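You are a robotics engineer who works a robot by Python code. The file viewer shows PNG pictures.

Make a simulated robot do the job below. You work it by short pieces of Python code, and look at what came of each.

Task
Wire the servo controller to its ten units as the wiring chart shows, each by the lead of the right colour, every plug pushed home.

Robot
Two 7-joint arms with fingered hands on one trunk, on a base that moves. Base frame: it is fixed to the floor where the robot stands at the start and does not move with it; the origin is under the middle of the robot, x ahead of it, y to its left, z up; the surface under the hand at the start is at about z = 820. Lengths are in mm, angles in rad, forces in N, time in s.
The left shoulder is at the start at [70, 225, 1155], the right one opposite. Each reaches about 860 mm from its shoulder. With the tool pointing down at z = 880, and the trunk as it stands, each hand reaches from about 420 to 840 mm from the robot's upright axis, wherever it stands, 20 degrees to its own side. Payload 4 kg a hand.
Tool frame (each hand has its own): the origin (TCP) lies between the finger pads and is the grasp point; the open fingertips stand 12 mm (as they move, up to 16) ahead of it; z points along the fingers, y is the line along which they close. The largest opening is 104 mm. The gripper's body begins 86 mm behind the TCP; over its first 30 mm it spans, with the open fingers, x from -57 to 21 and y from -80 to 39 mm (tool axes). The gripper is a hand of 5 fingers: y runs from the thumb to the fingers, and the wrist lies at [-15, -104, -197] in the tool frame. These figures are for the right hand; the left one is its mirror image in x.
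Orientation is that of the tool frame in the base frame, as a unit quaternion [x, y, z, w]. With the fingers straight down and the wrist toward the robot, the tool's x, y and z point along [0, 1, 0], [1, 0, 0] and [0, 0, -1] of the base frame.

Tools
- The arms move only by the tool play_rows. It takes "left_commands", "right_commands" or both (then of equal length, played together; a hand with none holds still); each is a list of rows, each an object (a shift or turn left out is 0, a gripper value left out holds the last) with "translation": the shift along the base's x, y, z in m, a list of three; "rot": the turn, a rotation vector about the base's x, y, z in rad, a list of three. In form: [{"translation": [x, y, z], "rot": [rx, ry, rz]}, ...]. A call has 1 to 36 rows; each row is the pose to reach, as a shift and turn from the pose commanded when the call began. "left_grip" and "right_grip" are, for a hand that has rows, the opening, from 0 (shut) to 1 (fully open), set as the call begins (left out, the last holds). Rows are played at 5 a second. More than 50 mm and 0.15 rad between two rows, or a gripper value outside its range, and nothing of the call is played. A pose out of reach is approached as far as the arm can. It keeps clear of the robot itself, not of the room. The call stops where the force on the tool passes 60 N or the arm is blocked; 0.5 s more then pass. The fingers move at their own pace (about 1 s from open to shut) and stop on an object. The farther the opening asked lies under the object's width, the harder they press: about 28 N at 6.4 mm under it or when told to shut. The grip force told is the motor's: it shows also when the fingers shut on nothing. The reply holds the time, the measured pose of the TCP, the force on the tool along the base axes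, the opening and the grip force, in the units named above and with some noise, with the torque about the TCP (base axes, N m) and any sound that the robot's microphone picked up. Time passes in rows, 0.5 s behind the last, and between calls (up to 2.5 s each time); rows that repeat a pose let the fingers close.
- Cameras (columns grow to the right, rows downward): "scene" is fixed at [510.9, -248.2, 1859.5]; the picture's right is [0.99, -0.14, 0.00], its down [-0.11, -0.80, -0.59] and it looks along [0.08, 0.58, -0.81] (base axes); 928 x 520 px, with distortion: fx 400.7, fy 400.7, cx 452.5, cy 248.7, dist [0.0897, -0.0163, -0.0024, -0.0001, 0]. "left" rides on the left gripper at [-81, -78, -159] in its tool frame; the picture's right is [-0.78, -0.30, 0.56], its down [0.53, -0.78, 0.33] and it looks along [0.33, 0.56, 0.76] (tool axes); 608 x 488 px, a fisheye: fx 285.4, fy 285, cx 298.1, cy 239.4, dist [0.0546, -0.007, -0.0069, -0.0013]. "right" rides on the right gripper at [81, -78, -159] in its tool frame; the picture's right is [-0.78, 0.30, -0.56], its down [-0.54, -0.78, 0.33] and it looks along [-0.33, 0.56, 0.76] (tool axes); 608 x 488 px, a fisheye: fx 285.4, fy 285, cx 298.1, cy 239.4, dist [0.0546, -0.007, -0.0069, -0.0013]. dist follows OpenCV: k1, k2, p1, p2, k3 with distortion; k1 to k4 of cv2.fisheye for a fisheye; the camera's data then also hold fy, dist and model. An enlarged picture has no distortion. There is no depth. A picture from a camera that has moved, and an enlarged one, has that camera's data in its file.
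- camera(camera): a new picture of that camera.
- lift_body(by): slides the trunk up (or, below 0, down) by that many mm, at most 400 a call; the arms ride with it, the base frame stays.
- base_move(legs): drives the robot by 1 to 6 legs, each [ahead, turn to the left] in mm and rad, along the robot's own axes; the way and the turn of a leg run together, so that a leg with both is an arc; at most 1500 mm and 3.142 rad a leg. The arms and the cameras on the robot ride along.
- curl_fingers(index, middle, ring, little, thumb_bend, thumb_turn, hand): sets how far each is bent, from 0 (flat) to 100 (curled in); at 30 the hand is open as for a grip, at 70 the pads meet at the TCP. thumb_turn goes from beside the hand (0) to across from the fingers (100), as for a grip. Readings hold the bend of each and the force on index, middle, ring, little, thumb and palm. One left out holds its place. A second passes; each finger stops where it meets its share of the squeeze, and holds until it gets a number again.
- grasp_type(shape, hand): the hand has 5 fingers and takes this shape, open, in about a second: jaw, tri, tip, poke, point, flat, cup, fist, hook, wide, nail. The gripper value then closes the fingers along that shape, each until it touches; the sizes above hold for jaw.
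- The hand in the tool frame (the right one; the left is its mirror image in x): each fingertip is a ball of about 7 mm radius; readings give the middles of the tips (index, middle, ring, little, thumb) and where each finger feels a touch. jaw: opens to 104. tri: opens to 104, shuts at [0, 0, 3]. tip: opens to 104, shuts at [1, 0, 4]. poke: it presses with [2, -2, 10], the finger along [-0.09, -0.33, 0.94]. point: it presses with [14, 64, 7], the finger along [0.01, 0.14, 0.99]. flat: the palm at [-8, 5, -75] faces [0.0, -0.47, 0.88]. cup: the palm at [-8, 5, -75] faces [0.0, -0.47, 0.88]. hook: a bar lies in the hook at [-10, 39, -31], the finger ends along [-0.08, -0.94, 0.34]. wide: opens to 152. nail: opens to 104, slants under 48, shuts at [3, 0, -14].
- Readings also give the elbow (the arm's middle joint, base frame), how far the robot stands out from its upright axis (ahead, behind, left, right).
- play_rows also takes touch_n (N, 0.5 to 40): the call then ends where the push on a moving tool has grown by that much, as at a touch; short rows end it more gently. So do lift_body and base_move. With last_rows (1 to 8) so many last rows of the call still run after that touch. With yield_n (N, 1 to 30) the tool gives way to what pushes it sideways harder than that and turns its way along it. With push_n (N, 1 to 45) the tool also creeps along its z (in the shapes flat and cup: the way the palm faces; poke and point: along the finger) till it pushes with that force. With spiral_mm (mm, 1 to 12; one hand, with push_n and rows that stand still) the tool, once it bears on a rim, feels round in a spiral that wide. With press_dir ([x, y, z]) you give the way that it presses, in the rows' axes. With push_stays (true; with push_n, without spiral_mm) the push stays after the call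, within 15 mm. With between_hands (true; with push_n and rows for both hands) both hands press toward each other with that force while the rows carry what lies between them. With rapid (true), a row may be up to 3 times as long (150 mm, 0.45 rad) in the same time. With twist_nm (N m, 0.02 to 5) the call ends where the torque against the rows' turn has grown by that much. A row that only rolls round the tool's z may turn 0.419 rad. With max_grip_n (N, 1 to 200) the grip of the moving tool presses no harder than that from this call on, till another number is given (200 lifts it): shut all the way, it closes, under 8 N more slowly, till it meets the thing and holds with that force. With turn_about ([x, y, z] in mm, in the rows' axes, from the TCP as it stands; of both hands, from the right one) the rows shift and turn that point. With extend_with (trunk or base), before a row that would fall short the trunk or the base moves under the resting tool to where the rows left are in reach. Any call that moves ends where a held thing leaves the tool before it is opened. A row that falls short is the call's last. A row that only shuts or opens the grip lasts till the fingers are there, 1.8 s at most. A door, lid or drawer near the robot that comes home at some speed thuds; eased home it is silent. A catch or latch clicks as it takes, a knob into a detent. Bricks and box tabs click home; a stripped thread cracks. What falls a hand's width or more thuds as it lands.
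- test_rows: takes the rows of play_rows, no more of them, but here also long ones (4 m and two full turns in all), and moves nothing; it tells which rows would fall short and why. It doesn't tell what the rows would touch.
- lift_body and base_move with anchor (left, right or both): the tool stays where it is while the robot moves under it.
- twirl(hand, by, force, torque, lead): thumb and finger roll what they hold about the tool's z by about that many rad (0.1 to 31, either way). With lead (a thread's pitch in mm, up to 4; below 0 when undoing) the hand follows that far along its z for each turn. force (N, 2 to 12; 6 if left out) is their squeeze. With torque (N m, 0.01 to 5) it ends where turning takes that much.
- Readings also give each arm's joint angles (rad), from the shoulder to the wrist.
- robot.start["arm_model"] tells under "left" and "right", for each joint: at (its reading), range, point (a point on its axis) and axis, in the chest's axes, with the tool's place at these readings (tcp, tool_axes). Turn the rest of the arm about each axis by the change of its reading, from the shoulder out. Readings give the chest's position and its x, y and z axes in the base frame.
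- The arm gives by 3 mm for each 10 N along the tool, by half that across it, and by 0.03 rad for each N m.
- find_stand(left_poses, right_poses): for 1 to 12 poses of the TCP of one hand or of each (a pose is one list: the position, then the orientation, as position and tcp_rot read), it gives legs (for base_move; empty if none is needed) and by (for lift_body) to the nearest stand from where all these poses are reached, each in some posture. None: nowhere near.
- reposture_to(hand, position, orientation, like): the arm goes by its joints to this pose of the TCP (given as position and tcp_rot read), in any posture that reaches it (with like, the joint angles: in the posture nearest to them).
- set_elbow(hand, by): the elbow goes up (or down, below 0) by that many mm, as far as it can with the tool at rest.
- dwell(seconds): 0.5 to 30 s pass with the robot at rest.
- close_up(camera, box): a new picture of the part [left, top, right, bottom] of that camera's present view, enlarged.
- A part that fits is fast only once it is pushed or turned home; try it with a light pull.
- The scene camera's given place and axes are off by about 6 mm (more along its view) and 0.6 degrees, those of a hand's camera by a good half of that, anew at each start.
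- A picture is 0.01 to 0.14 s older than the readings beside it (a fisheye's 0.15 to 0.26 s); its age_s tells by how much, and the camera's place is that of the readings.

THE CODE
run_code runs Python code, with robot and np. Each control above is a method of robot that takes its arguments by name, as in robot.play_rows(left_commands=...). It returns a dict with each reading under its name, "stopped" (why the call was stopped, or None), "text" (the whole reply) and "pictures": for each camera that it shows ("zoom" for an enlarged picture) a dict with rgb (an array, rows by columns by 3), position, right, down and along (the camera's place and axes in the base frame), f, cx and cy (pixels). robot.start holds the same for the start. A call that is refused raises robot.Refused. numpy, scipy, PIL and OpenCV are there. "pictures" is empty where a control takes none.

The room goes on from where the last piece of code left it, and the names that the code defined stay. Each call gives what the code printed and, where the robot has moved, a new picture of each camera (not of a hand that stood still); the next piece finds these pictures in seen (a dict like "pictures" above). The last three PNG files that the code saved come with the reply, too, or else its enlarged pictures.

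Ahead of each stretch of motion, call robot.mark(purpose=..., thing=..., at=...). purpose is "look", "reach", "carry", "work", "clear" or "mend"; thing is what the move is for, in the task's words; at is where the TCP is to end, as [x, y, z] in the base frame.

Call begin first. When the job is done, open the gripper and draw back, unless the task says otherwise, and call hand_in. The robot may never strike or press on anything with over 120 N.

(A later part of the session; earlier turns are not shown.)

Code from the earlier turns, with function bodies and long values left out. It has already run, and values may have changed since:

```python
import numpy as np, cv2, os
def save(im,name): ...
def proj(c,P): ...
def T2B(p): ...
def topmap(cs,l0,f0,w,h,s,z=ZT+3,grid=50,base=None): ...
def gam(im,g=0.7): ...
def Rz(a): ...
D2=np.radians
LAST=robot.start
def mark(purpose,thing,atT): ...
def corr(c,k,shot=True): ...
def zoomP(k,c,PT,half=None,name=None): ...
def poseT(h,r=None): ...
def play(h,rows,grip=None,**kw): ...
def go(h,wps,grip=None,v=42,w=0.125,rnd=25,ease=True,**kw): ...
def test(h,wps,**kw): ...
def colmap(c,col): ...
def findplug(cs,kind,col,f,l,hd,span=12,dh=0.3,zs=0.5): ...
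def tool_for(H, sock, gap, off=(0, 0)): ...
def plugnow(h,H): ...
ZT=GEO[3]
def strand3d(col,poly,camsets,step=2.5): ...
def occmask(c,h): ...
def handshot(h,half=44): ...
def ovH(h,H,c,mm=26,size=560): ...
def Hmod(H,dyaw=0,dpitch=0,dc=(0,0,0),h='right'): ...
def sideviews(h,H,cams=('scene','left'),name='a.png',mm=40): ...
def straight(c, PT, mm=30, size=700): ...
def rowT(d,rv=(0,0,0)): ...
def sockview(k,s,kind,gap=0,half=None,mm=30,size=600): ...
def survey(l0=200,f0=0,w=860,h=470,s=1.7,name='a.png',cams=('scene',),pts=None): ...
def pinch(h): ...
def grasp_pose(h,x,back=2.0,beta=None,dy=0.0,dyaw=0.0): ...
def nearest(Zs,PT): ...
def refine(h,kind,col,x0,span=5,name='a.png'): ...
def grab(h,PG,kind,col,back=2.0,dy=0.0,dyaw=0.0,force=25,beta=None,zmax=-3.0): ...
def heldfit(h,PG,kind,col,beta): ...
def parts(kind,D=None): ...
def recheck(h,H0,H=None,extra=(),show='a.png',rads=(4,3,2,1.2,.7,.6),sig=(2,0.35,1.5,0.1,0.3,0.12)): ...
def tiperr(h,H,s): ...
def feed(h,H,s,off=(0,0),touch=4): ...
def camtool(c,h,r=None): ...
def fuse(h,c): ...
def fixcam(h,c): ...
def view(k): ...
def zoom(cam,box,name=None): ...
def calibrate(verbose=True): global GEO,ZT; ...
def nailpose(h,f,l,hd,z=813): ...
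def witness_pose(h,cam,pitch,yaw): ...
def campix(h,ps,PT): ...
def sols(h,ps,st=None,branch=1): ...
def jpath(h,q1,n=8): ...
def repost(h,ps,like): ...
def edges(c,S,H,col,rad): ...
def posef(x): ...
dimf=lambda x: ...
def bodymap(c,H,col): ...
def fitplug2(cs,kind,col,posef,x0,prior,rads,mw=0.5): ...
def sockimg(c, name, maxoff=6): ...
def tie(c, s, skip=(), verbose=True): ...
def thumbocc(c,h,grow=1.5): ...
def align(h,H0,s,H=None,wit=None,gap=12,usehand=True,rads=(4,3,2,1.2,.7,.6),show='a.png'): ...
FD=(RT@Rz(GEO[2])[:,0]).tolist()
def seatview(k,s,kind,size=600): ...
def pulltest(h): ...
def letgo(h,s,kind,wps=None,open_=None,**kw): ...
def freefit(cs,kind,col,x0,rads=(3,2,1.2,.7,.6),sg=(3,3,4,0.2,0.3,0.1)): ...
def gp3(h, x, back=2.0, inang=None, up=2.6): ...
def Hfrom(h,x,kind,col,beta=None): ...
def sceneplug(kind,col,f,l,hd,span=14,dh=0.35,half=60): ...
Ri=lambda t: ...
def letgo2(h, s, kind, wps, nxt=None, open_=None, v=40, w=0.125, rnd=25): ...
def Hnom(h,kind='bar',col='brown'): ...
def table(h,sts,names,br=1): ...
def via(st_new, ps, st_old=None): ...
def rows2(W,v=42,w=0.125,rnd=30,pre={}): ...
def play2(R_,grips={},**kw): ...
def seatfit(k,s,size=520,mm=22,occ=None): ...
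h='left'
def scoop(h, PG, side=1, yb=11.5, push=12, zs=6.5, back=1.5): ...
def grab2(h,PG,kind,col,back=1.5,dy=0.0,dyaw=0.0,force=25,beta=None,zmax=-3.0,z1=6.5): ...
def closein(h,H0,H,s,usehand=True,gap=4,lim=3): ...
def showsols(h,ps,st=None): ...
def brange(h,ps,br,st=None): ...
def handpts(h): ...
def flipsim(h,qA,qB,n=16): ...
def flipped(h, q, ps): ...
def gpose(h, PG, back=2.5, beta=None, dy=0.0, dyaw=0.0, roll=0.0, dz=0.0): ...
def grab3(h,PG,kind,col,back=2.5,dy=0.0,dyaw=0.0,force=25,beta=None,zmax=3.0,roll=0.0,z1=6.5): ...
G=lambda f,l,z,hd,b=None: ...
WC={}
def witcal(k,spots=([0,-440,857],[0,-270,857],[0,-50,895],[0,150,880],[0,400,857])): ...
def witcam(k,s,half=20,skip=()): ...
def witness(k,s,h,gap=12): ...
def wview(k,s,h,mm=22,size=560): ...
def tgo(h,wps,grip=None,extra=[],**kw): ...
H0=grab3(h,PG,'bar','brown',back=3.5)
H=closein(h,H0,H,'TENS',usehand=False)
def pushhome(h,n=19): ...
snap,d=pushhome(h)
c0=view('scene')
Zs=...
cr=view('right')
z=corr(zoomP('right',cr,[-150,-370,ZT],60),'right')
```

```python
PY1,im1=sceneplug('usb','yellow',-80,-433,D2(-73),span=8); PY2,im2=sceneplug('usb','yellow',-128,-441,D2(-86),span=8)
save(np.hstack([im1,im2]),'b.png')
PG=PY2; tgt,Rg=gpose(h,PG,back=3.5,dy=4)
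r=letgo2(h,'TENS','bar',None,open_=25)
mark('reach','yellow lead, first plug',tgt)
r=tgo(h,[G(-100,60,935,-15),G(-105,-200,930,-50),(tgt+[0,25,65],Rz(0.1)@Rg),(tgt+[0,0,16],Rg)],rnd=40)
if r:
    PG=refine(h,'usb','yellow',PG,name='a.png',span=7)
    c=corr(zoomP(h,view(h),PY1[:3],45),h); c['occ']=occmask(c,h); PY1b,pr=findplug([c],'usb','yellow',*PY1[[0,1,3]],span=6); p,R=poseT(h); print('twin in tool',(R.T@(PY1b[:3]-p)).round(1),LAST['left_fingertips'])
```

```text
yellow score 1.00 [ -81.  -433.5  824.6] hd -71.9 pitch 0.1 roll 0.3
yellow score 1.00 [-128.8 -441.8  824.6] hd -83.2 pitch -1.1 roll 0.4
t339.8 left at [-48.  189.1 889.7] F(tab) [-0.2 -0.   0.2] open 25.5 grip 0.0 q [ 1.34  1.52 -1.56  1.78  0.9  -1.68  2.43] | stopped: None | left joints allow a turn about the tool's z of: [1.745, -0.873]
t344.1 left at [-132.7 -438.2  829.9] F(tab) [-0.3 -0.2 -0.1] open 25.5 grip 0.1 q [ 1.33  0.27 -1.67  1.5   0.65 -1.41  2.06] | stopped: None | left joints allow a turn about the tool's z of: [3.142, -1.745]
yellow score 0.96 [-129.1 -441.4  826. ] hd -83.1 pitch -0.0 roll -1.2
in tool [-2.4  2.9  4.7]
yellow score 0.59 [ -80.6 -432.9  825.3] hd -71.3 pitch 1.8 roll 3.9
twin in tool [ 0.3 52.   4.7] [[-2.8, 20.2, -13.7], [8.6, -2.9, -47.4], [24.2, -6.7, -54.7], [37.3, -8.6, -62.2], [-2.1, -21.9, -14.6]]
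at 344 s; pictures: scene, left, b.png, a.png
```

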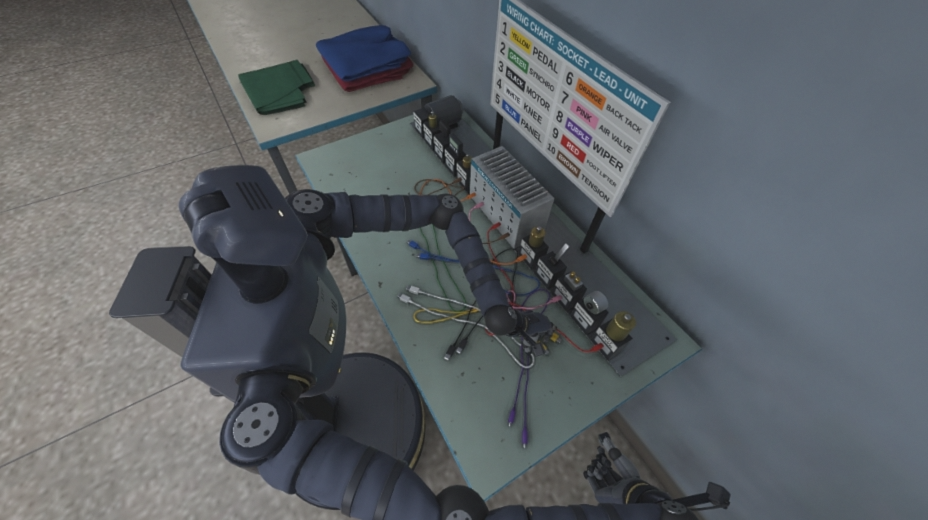

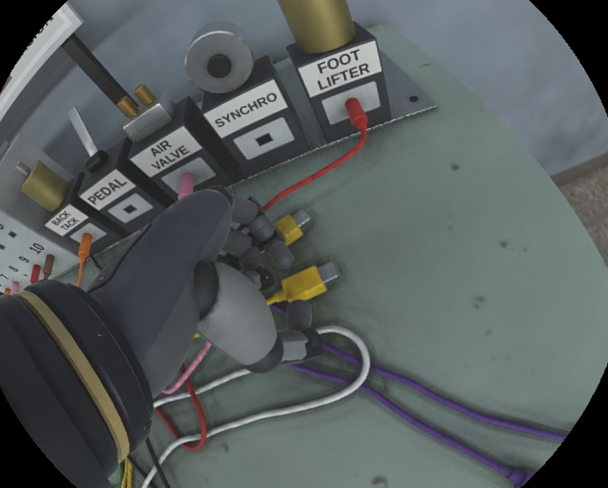

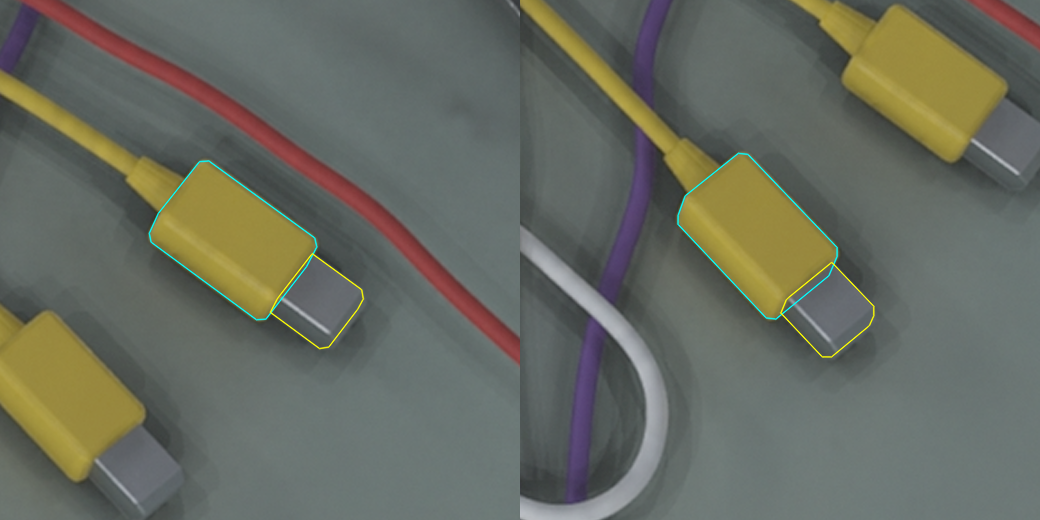

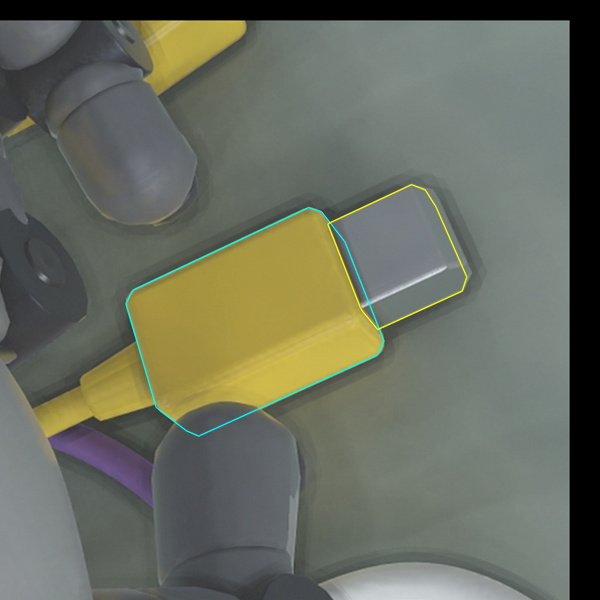

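```python
H0=grab3(h,PG,'usb','yellow',back=3,dy=4.0,zmax=6.5)
```

```text
t346.4 left at [-131.8 -438.7  815.9] F(tab) [-0.4 -0.1  1.9] open 25.0 grip 0.1 q [ 1.32  0.27 -1.7   1.48  0.65 -1.37  2.08] | stopped: stopped in row 9 (left hand): the force on the tool changed by as much as was asked; the commanded pose now lies on the row's line, as far along as the tool got | left joints allow a turn about the tool's z of: [2.967, -1.745] ; stopped in row 9 (left hand): the force on the tool changed by as much as was asked; the commanded pose now lies on the row's line, as far along as the tool got
height over plan 2.9
t348.1 left at [-132.  -438.6  815.6] F(tab) [-1.5  0.9  2.4] open 9.9 grip 24.7 q [ 1.32  0.27 -1.7   1.48  0.65 -1.37  2.08] | stopped: None | left_mean force: [-0.98, -0.47, 2.44] ; left_touch: [[0.0, 6.2, -8.4], -, -, -, [-1.1, -10.5, -9.8]] ; right_mean force: [-0.06, -0.3, -0.36] ; left joints allow a turn about the tool's z of: [2.967, -1.745]
[-3.8, 12.4, -13.3] [-2.9, -15.0, -14.0] [22.5, 0.1, 0.1, 0.0, 22.6, 0.0]
yellow score 0.93 [-133.7 -443.   825.5] hd -86.1 pitch -0.3 roll -1.1
in hand: centre [-7.16 -1.92 -9.13] pinch in plug [-4.8  0.3  3.4] yaw pitch roll [-3.3 -0.5 -0.6] sd [0.16 0.16 0.29] [0.4 0.7 1.4]
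at 348 s; pictures: scene, left, a.png
```

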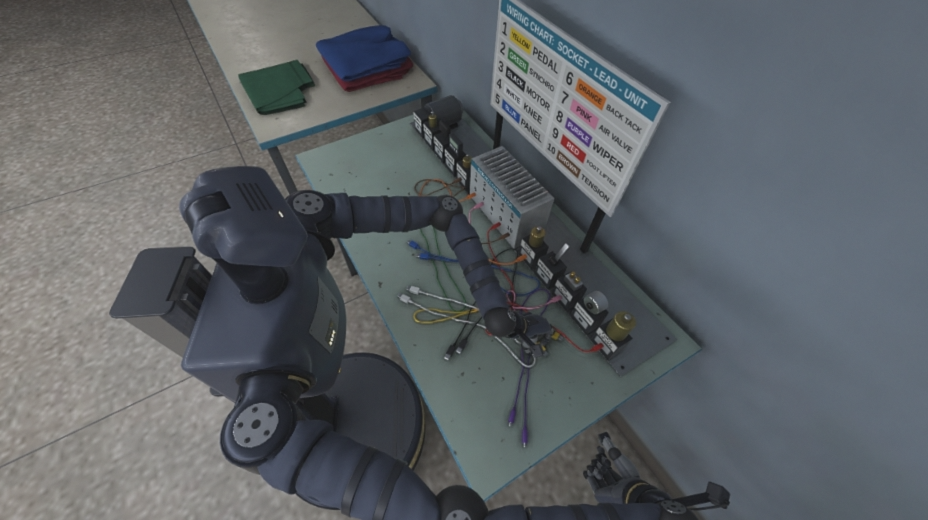

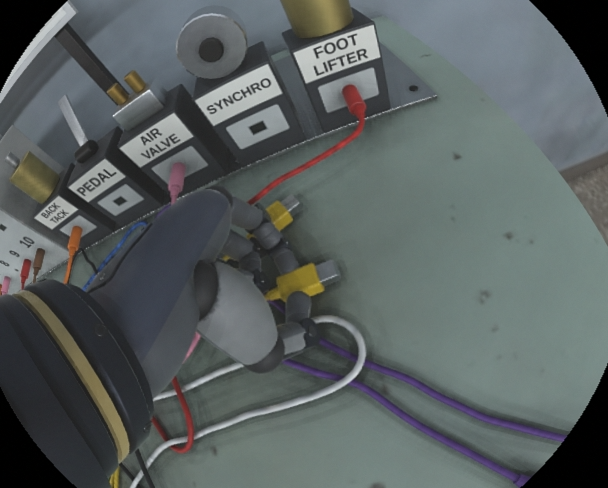

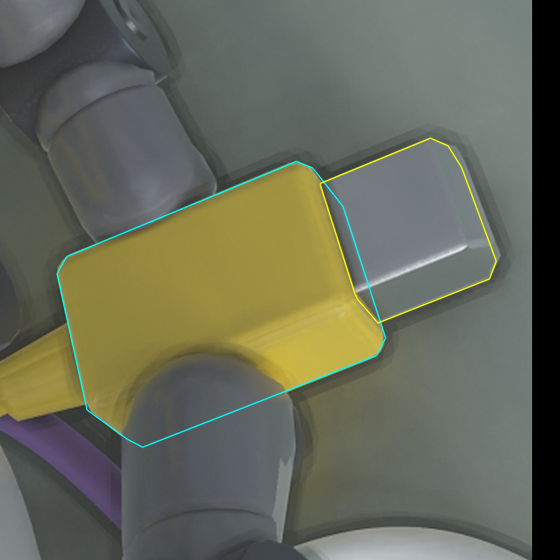

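```python
p,R=poseT(h); Pt,Rt=tool_for(H0,'PEDAL',16)
mark('carry','yellow lead, first plug to PEDAL',tool_for(H0,'PEDAL',-12)[0])
t=test(h,[(Pt,Rt),tool_for(H0,'PEDAL',-17)])
r=tgo(h,[(p+[0,0,26],R),G(-128,-375,878,-62),G(-95,-285,872,-15),(Pt+[-18,2,4],Rt),(Pt,Rt)],v=24,rnd=22)
if r:
    H=recheck(h,H0,show=None,sig=(2,0.6,1.5,0.1,0.3,0.12))
    H=align(h,H0,'PEDAL',H,gap=16)
```

```text
15 rows: every row is in reach
left fingertips at the last pose, as now bent (base frame): [[840.0, 340.0, 859.0], [826.0, 316.0, 898.0], [811.0, 305.0, 901.0], [801.0, 299.0, 903.0], [850.0, 315.0, 859.0]]
t351.9 left at [ -46.3 -276.4  844.8] F(tab) [ 0.3 -0.2 -0.2] open 9.3 grip 24.9 q [ 1.37  0.21 -1.62  0.98  1.06 -1.98  2.92] | stopped: None | left_touch: [[-1.1, 7.3, -8.8], -, -, -, [-0.2, -10.6, -9.2]] ; left joints allow a turn about the tool's z of: [2.793, -0.175]
in hand: centre [-7.51 -1.69 -8.95] pinch in plug [-5.3 -0.1  3.4] yaw pitch roll [-2.9  0.6 -3. ] sd [0.19 0.2  0.37] [0.5 0.9 2.9]
witness: 1 sockets, shift 0.34
in hand [-7.5 -1.6 -8.8] ypr [-2.9  0.5 -1.3] delta [-1.  -0.6 -1.2] sd [0.4 0.6 1.5] [0.3 0.9 0.5]
tip depth -15.7 left -0.3 up -1.8 | yaw 0.2 pitch -0.8 roll -0.4
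at 352 s; pictures: scene, left, a.png
```

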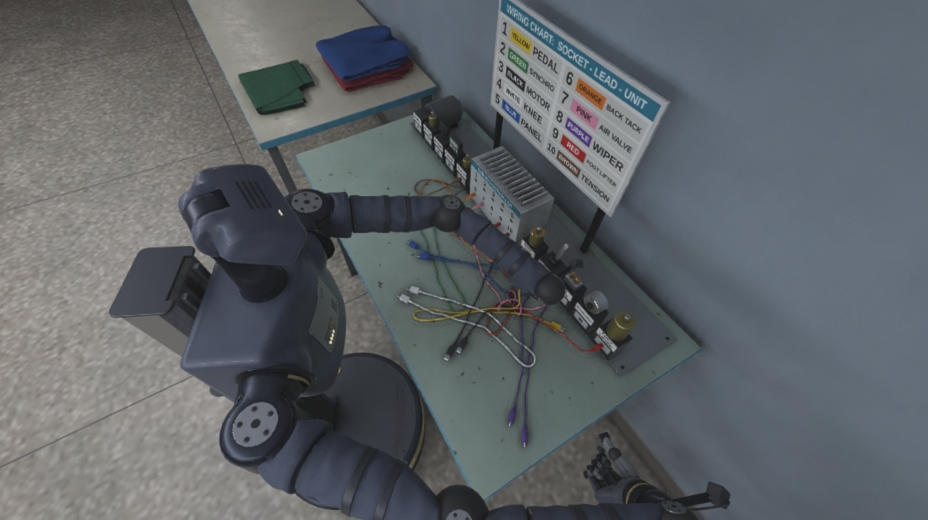

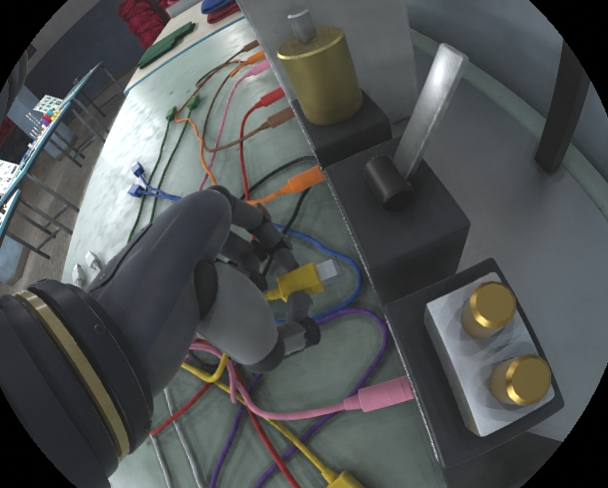

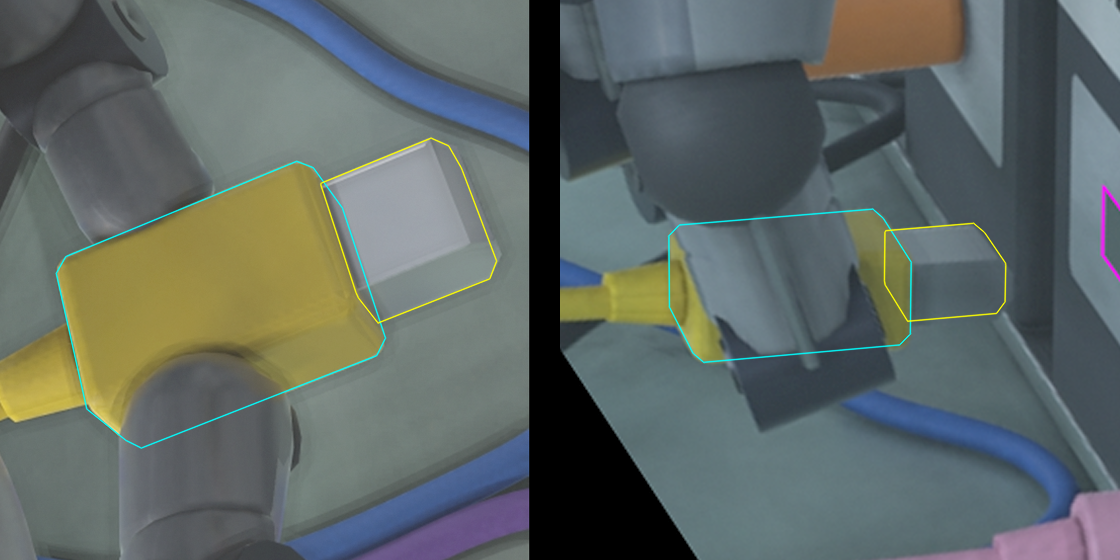

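```python
H=closein(h,H0,H,'PEDAL',usehand=False)
```

```text
t353.5 left at [ -34.6 -277.7  846.1] F(tab) [ 0.1 -0.8 -0.4] open 9.3 grip 24.9 q [ 1.37  0.19 -1.62  0.93  1.04 -1.96  2.88] | stopped: None | left_touch: [[0.4, 6.8, -9.0], -, -, -, [-0.9, -10.2, -8.7]] ; left joints allow a turn about the tool's z of: [2.793, -0.175]
witness: 1 sockets, shift 0.32
in hand [-6.6 -1.6 -8.7] ypr [-2.8  0.3 -1. ] delta [-1.6  0.  -0.6] sd [1.  0.8 1.1] [0.6 0.9 0.6]
tip depth -5.6 left -0.8 up -0.4 | yaw 0.3 pitch 0.0 roll 0.2
t355.5 left at [ -25.7 -277.8  847.4] F(tab) [ 0.7 -0.1  0.4] open 9.3 grip 24.9 q [ 1.38  0.19 -1.62  0.9   1.03 -1.94  2.85] | stopped: stopped in row 8 (left hand): the force on the tool changed by as much as was asked; the commanded pose now lies on the row's line, as far along as the tool got | left_touch: [[1.2, 6.7, -7.9], -, -, -, [-1.2, -10.1, -8.4]] ; left joints allow a turn about the tool's z of: [2.793, -0.349] ; stopped in row 8 (left hand): the force on the tool changed by as much as was asked; the commanded pose now lies on the row's line, as far along as the tool got
tip depth 3.1 left -1.1 up 0.4 | yaw -0.1 pitch 0.1 roll 0.3
witness: stored pose only
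at 356 s; pictures: scene, left, a.png, b.png
```

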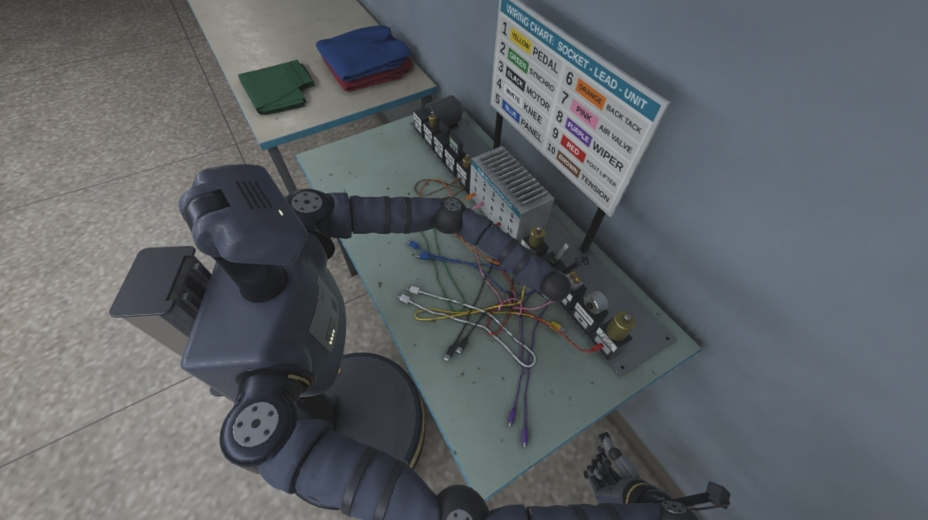

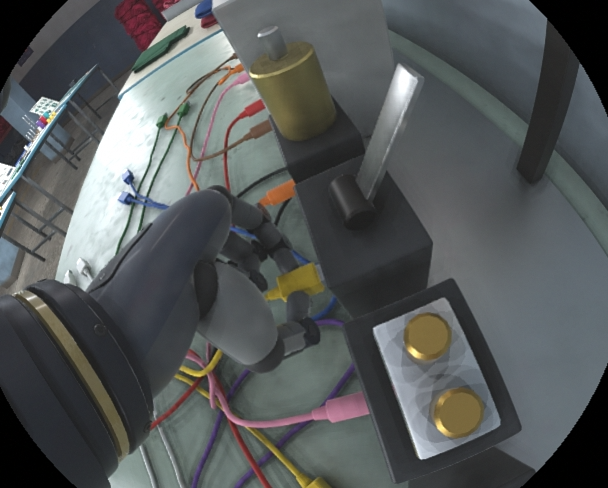

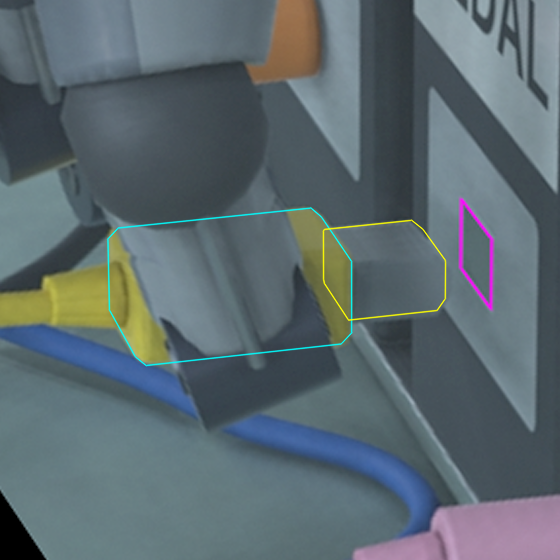

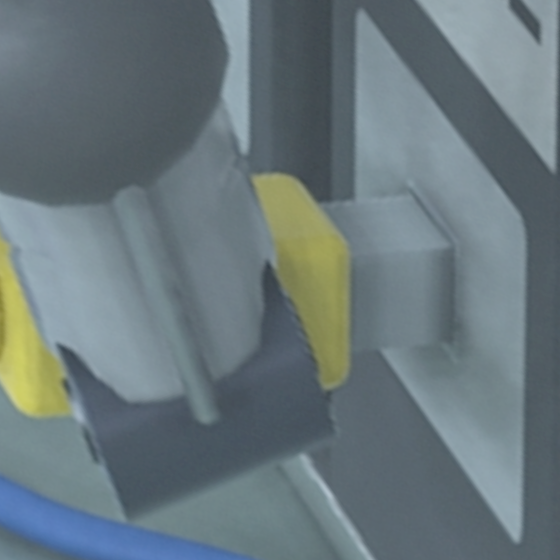

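```python
def pushhome(h,n=19,kind='bar'):
    g=0.0 if LAST[h+'_grip_force']<22 else None
    ds=[0.5,1,2]+[3]*7 if kind=='bar' else [0.5,1.5,3,4]+[5]*7
    p0=poseT(h)[0]; r=play(h,[rowT([d,0,0]) for d in ds],grip=g,push_n=n,press_dir=FD); d=poseT(h)[0]-p0; snap='snap' in r['text'] or 'click' in r['text']; print('push: went',d.round(1),'snap',snap); return snap,d
snap,d=pushhome(h,kind='usb')
if snap: d=pulltest(h)
save(seatfit('right','PEDAL',occ=h),'a.png')
```

```text
t358.0 left at [ -11.3 -278.2  847.5] F(tab) [-14.8   0.3  -0.8] open 9.2 grip 24.8 q [ 1.38  0.15 -1.63  0.78  1.01 -1.9   2.78] | stopped: None | left_mean force: [-12.98, -4.54, -0.68] ; left_touch: [[-1.5, 7.8, -11.4], -, -, -, [0.5, -8.7, -13.8]] ; right_mean force: [0.11, -0.14, -0.07] ; left joints allow a turn about the tool's z of: [2.793, -0.524] ; heard: snap
push: went [14.4 -0.5  0.1] snap True
t359.4 left at [ -15.1 -278.1  846.4] F(tab) [ 4.  -3.1 -0.2] open 9.0 grip 25.0 q [ 1.38  0.17 -1.62  0.83  1.01 -1.92  2.8 ] | stopped: None | left_mean force: [2.04, -2.08, -0.23] ; left_touch: [[-1.5, 6.6, -10.5], -, -, -, [-1.9, -9.8, -13.7]] ; right_mean force: [0.24, -0.21, -0.23] ; left joints allow a turn about the tool's z of: [2.793, -0.524]
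pull: went [-3.8  0.2 -1.1]
witness: stored pose only
PEDAL tied True gap 0.35 dz 0.12 yaw 0.4 droop -1.3 [0.19 0.3  0.44]
at 359 s; pictures: scene, left, a.png
```

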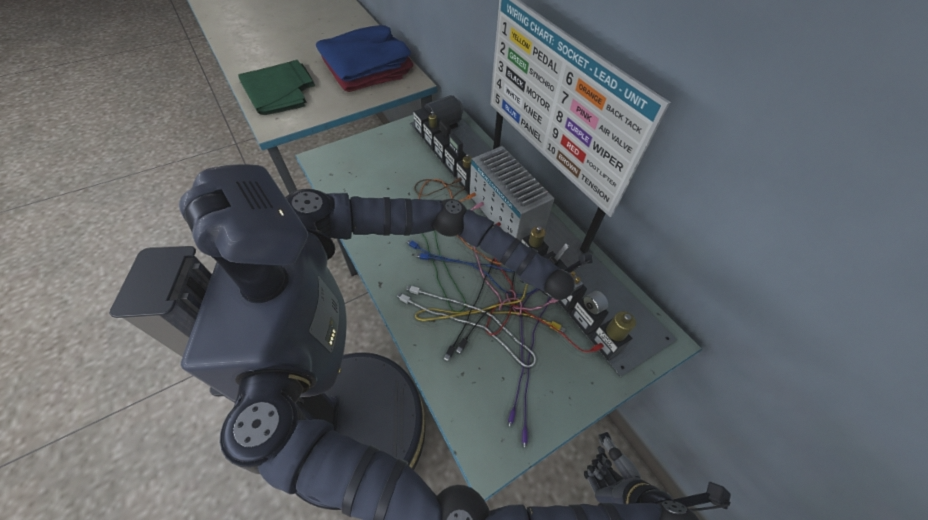

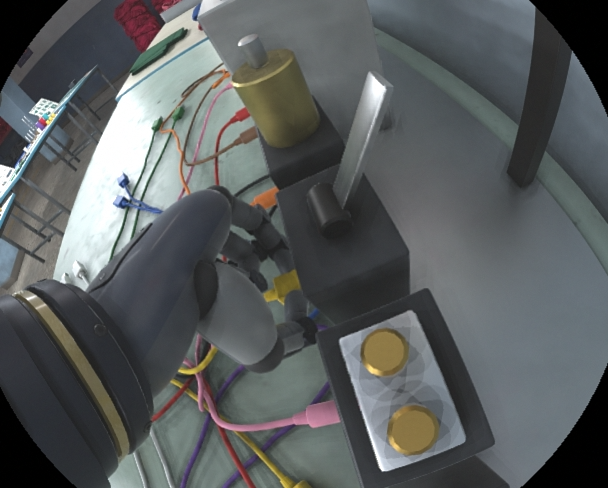

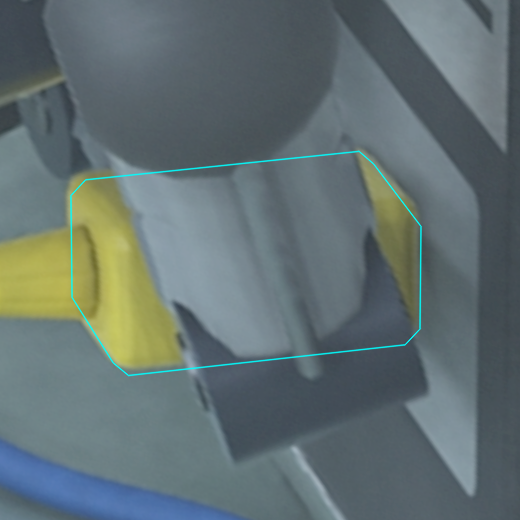

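```python
r=letgo2(h,'PEDAL','usb',None)
PG,im=sceneplug('usb','yellow',-80,-430,D2(-72),span=16)
z=corr(zoomP('right',view('right'),[-100,-380,ZT],50),'right')
save(np.hstack([im,gam(straight(z,[-100,-380,ZT+10],110,520)['rgb']),seatfit('right','PEDAL')]),'a.png')
```

```text
t363.0 left at [ -46.1 -275.1  892.2] F(tab) [-0.2 -0.  -0.5] open 25.7 grip 0.0 q [ 1.48  0.24 -1.68  1.07  1.17 -2.01  2.94] | stopped: None | left joints allow a turn about the tool's z of: [2.793, 0.0]
yellow score 0.42 [ -61.2 -414.1  824.6] hd -89.9 pitch -0.1 roll 0.2
witness: stored pose only
PEDAL tied True gap -0.49 dz -0.51 yaw -0.3 droop -0.2 [0.14 0.29 0.16]
at 363 s; pictures: scene, left, a.png
```

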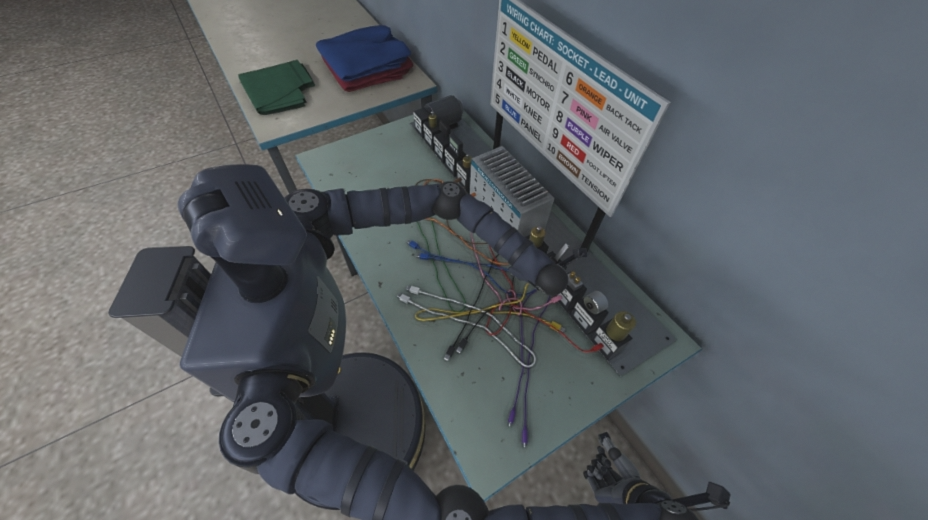

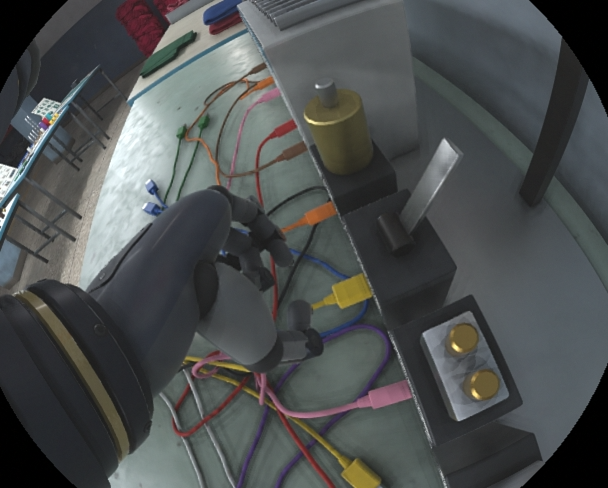

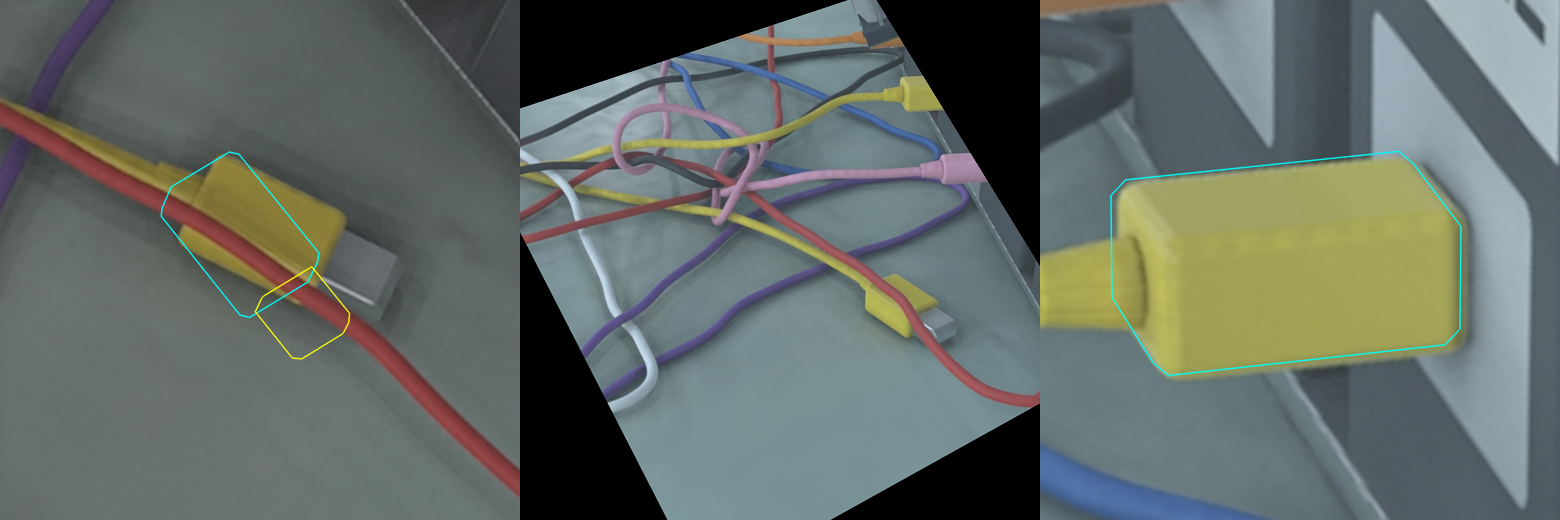

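```python
cS=corr(zoomP('scene',view('scene'),[-60,-413,ZT+6],45),'scene')
zR=corr(zoomP('right',view('right'),[-60,-413,ZT+6],30),'right'); zR['position']=WC['right']['position']; zR['right'],zR['down'],zR['along']=WC['right']['R']
zL=corr(zoomP('left',view('left'),[-70,-390,ZT+6],70),'left')
PG,ims=freefit([cS,zR],'usb','yellow',[-57,-415,ZT+6,D2(-67),0,0],rads=(4,3,2,1.2,.7),sg=(4,4,1,0.2,0.05,0.05))
def cordpts(cs,col,ls,fr,zr):
    Ms=[cv2.GaussianBlur(colmap(c,col).astype(np.float32),(0,0),2.0) for c in cs]; out=[]
    for l in ls:
        F_,Z_=np.meshgrid(np.arange(*fr,0.5),np.arange(*zr,0.5)); P=T2B(np.stack([F_,np.full_like(F_,l),Z_],-1)); sc=1
        for c,M in zip(cs,Ms):
            uv=proj(c,P).astype(np.float32); sc=sc*cv2.remap(M,uv[...,0],uv[...,1],cv2.INTER_LINEAR)
        w=np.clip(sc-0.7*sc.max(),0,None); out.append([(w*F_).sum()/(w.sum()+1e-9),l,(w*Z_).sum()/(w.sum()+1e-9)-ZT,sc.max()])
    return np.array(out)
print(cordpts([cS,zR],'red',range(-370,-461,-10),(-110,-30),(ZT,ZT+45)).round(1))
save(np.hstack(ims+[gam(straight(zL,[-70,-390,ZT+6],60,520)['rgb'])]),'a.png')
```

```text
[ -56.8 -415.5  824.5] [-60.3   1.    5.3] sd [0.1 0.1 0.1] [0.3 0.3 0.8]
[[ -93.9 -370.    20.2    1. ]
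 [ -89.3 -380.    21.2    1. ]
 [ -85.6 -390.    22.6    1. ]
 [ -81.3 -400.    23.6    1. ]
 [ -76.1 -410.    24.3    1. ]
 [ -72.4 -420.    25.5    1. ]
 [ -70.6 -430.    28.     1. ]
 [ -63.8 -440.    23.1    1. ]
 [ -61.6 -450.    23.9    1. ]
 [ -63.2 -460.    29.4    1. ]]
at 363 s; pictures: a.png
```

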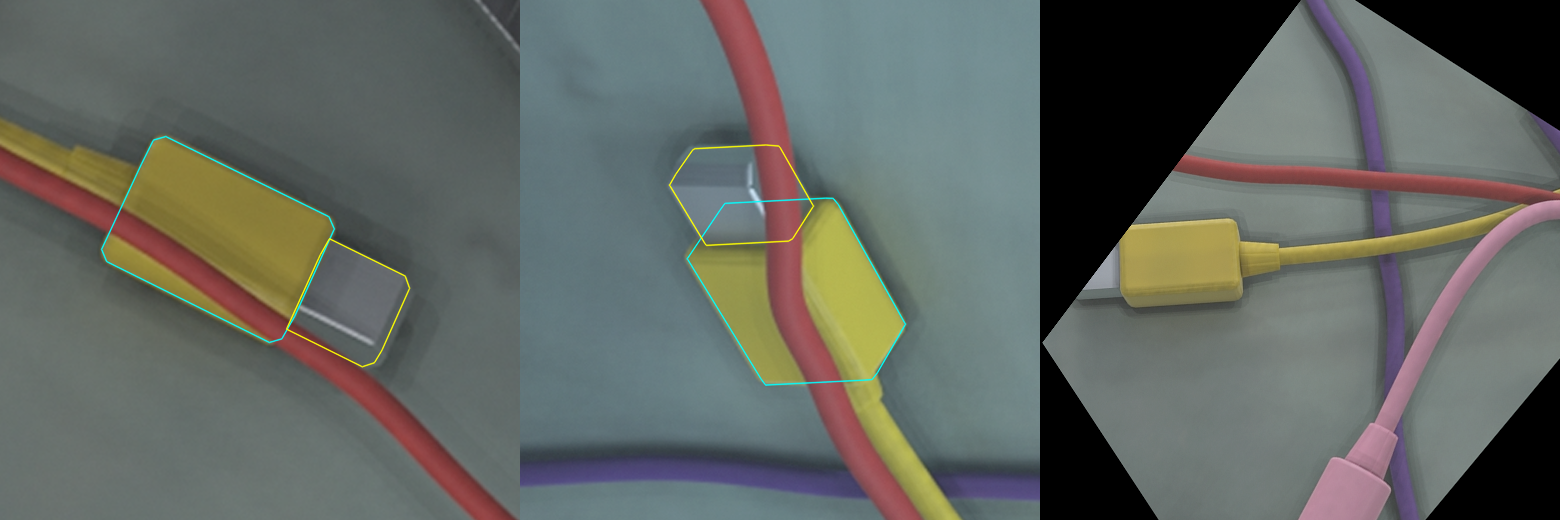

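```python
PG[4:]=0
tgt,Rg=gpose(h,PG,back=3,dy=-1)
mark('reach','yellow lead, second plug',tgt)
r=tgo(h,[G(-78,-330,900,-20),(tgt+[-6,0,62],Rz(0.12)@Rg),(tgt+[0,0,20],Rg)],grip=9/104,v=22,rnd=25)
if r:
    r=go(h,[(tgt+[0,0,14.5],Rg)],grip=23/104,v=2,ease=False)
    PG=refine(h,'usb','yellow',PG,name='b.png',span=5)
    zR=corr(zoomP('right',view('right'),[-50,-400,ZT+30],40),'right'); save(gam(straight(zR,[-50,-400,ZT+30],65,640)['rgb']),'a.png')
```

```text
t365.9 left at [ -59.5 -412.2  832.6] F(tab) [-0.5  0.1  1. ] open 8.2 grip 0.1 q [ 1.45  0.18 -1.84  1.22  0.87 -1.42  2.29] | stopped: None | left joints allow a turn about the tool's z of: [2.967, -1.047]
t366.8 left at [ -56.2 -411.9  827.6] F(tab) [-0.2  0.3  0.9] open 21.9 grip 0.1 q [ 1.44  0.18 -1.83  1.2   0.86 -1.41  2.28] | stopped: None | left joints allow a turn about the tool's z of: [2.967, -1.047]
yellow score 0.90 [ -56.6 -415.9  824.5] hd -61.3 pitch -0.7 roll 0.1
in tool [-2.9 -1.8  4.3]
at 367 s; pictures: scene, left, b.png, a.png
```

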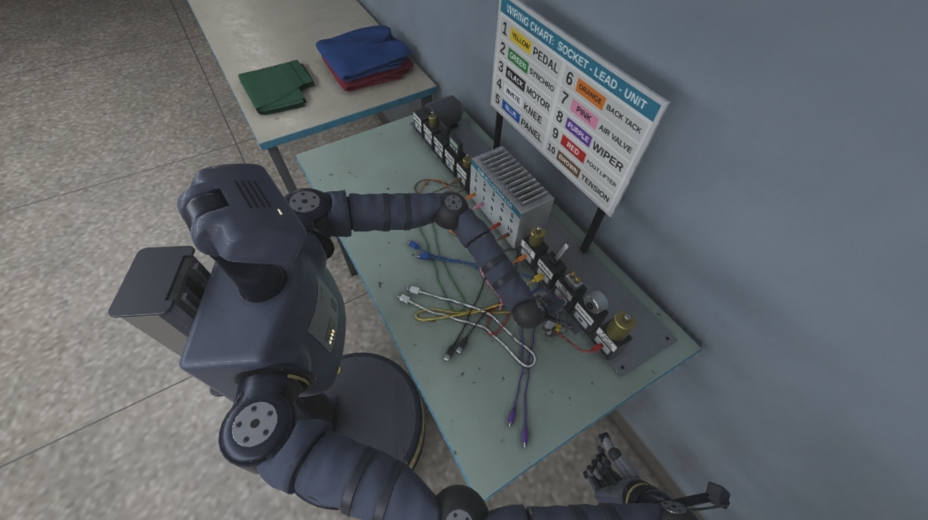

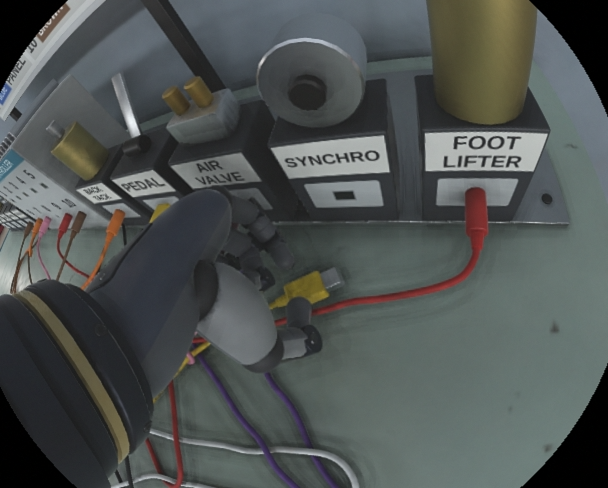

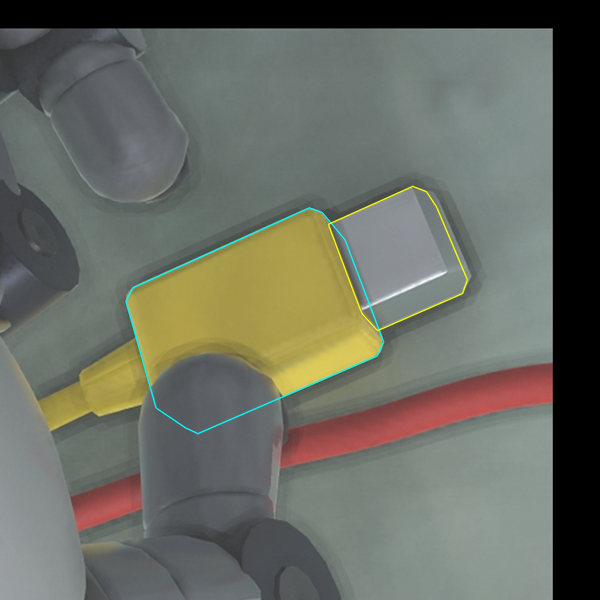

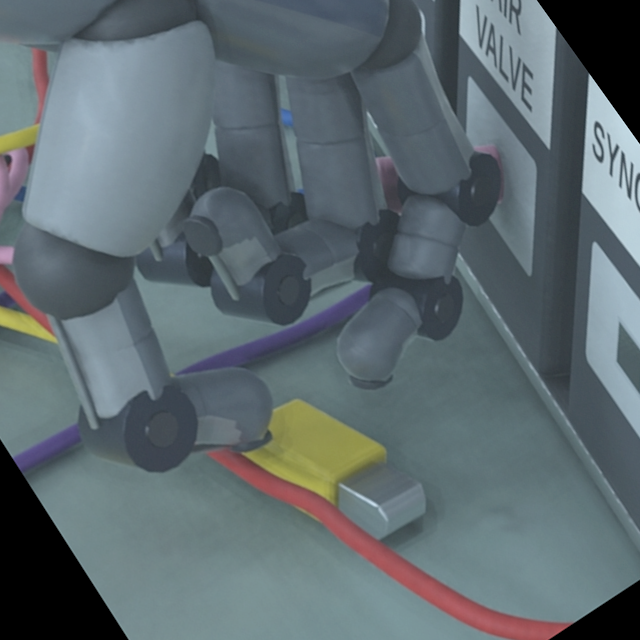

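```python
H0=grab3(h,PG,'usb','yellow',back=3,dy=0.0,zmax=6)
```

```text
t368.9 left at [ -58.  -414.6  817. ] F(tab) [ 0.6 -0.4  1.9] open 22.4 grip 0.0 q [ 1.42  0.18 -1.84  1.19  0.84 -1.39  2.28] | stopped: stopped in row 8 (left hand): the force on the tool changed by as much as was asked; the commanded pose now lies on the row's line, as far along as the tool got | left joints allow a turn about the tool's z of: [2.967, -0.873] ; stopped in row 8 (left hand): the force on the tool changed by as much as was asked; the commanded pose now lies on the row's line, as far along as the tool got
height over plan 4.0
t370.8 left at [ -57.9 -414.2  817. ] F(tab) [ 0.8 -0.5  2.8] open 10.5 grip 24.9 q [ 1.42  0.18 -1.84  1.19  0.84 -1.39  2.28] | stopped: None | left_mean force: [1.06, -0.46, 2.76] ; left_touch: [[0.1, 7.2, -9.2], -, -, -, [-1.5, -10.0, -10.5]] ; right_mean force: [-0.01, -0.01, -0.03] ; left joints allow a turn about the tool's z of: [2.967, -0.873]
[-3.2, 12.0, -12.4] [-3.4, -14.5, -14.8] [22.0, 0.1, 0.0, 0.1, 21.8, 0.0]
yellow score 0.94 [ -57.4 -417.2  825.6] hd -60.0 pitch -0.2 roll -0.7
in hand: centre [-5.51 -0.91 -8.12] pinch in plug [-3.5 -0.3  4.8] yaw pitch roll [ 1.1 -0.5 -0.3] sd [0.17 0.16 0.29] [0.4 0.7 1.5]
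at 371 s; pictures: scene, left, a.png
```

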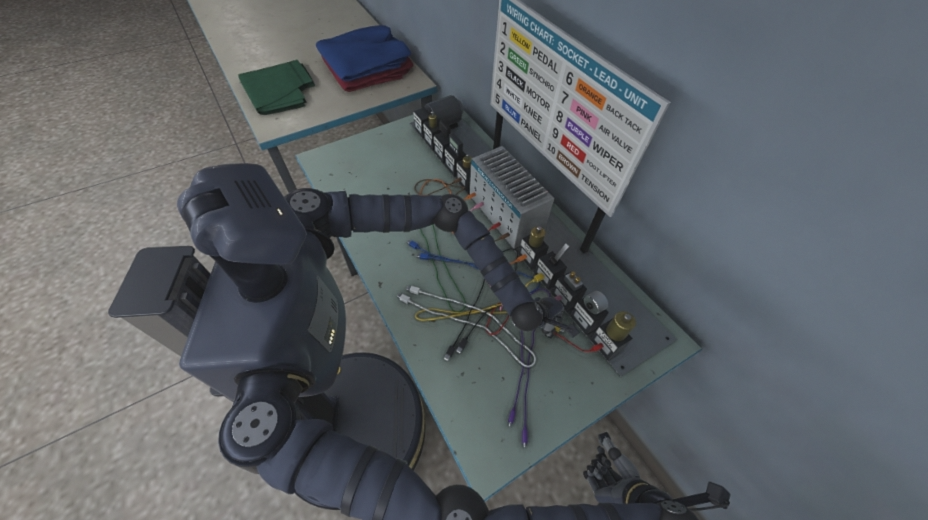

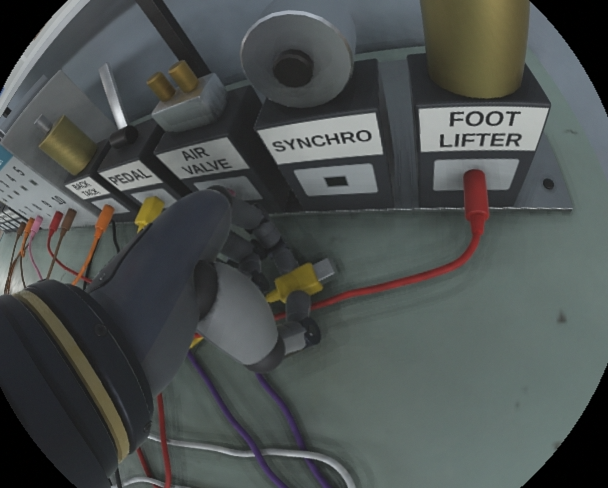

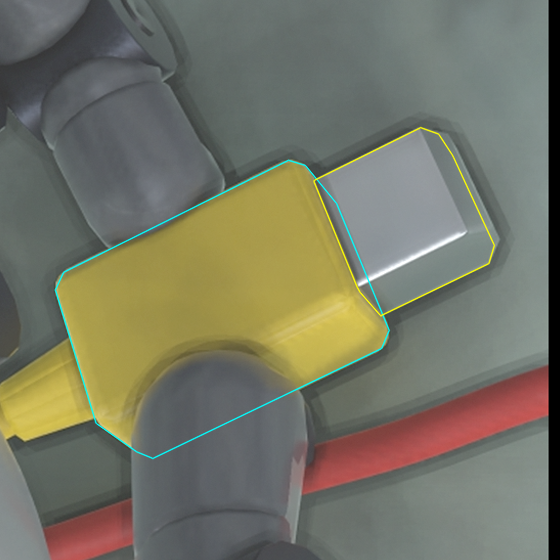

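```python
p,R=poseT(h)
mark('carry','yellow lead, second plug to socket 1',tool_for(H0,'1',-12)[0])
r=tgo(h,[(p+[0,0,38],R),G(-85,-395,915,-45),G(-108,-260,935,-12),G(-110,-90,935,-3)],v=24,rnd=30)
if r:
    H=recheck(h,H0,show='b.png',sig=(2,0.6,1.5,0.1,0.3,0.12))
    SV=survey(l0=100,f0=20,w=760,h=470,s=1.6)
```

```text
NOT GOING: left hand would fall short: row 12, 13, 14, 15, 16, 17, 18, 19 (row 12: joint 6, 7 at its end (1 is at the shoulder); short by 21.0 mm and 0.035 rad; another posture of the arm reaches the last pose; with extend_with the robot looks for a place from which the rows are in reach)
left fingertips at the last pose, as now bent (base frame): [[679.0, 477.0, 947.0], [663.0, 455.0, 988.0], [647.0, 447.0, 990.0], [636.0, 443.0, 992.0], [688.0, 451.0, 949.0]]
at 371 s; pictures: scene
```

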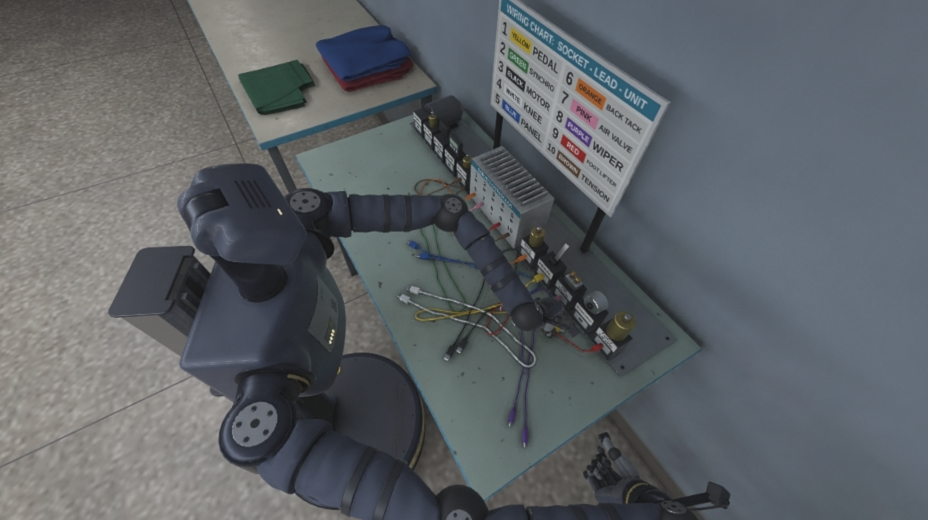

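```python
r=tgo(h,[(p+[0,0,38],R),G(-85,-395,905,-48),G(-104,-260,915,-28),G(-104,-90,915,-20)],v=24,rnd=30)
if r:
    H=recheck(h,H0,show='b.png',sig=(2,0.6,1.5,0.1,0.3,0.12))
    SV=survey(l0=100,f0=20,w=760,h=470,s=1.6)
```

```text
t375.1 left at [-103.9  -89.8  913.1] F(tab) [-0.2 -4.2 -0.2] open 9.1 grip 24.5 q [ 1.57  0.98 -1.75  2.05  1.03 -1.94  2.81] | stopped: None | left_touch: [[-2.5, 7.1, -10.1], -, -, -, [-1.7, -9.9, -8.1]] ; left joints allow a turn about the tool's z of: [2.094, -0.175]
in hand: centre [-5.99 -0.16 -9.4 ] pinch in plug [-3.5  0.   4. ] yaw pitch roll [19.  -2.9  2.2] sd [0.45 0.36 0.87] [1.2 2.2 5.2]
at 376 s; pictures: scene, left, b.png, a.png
```

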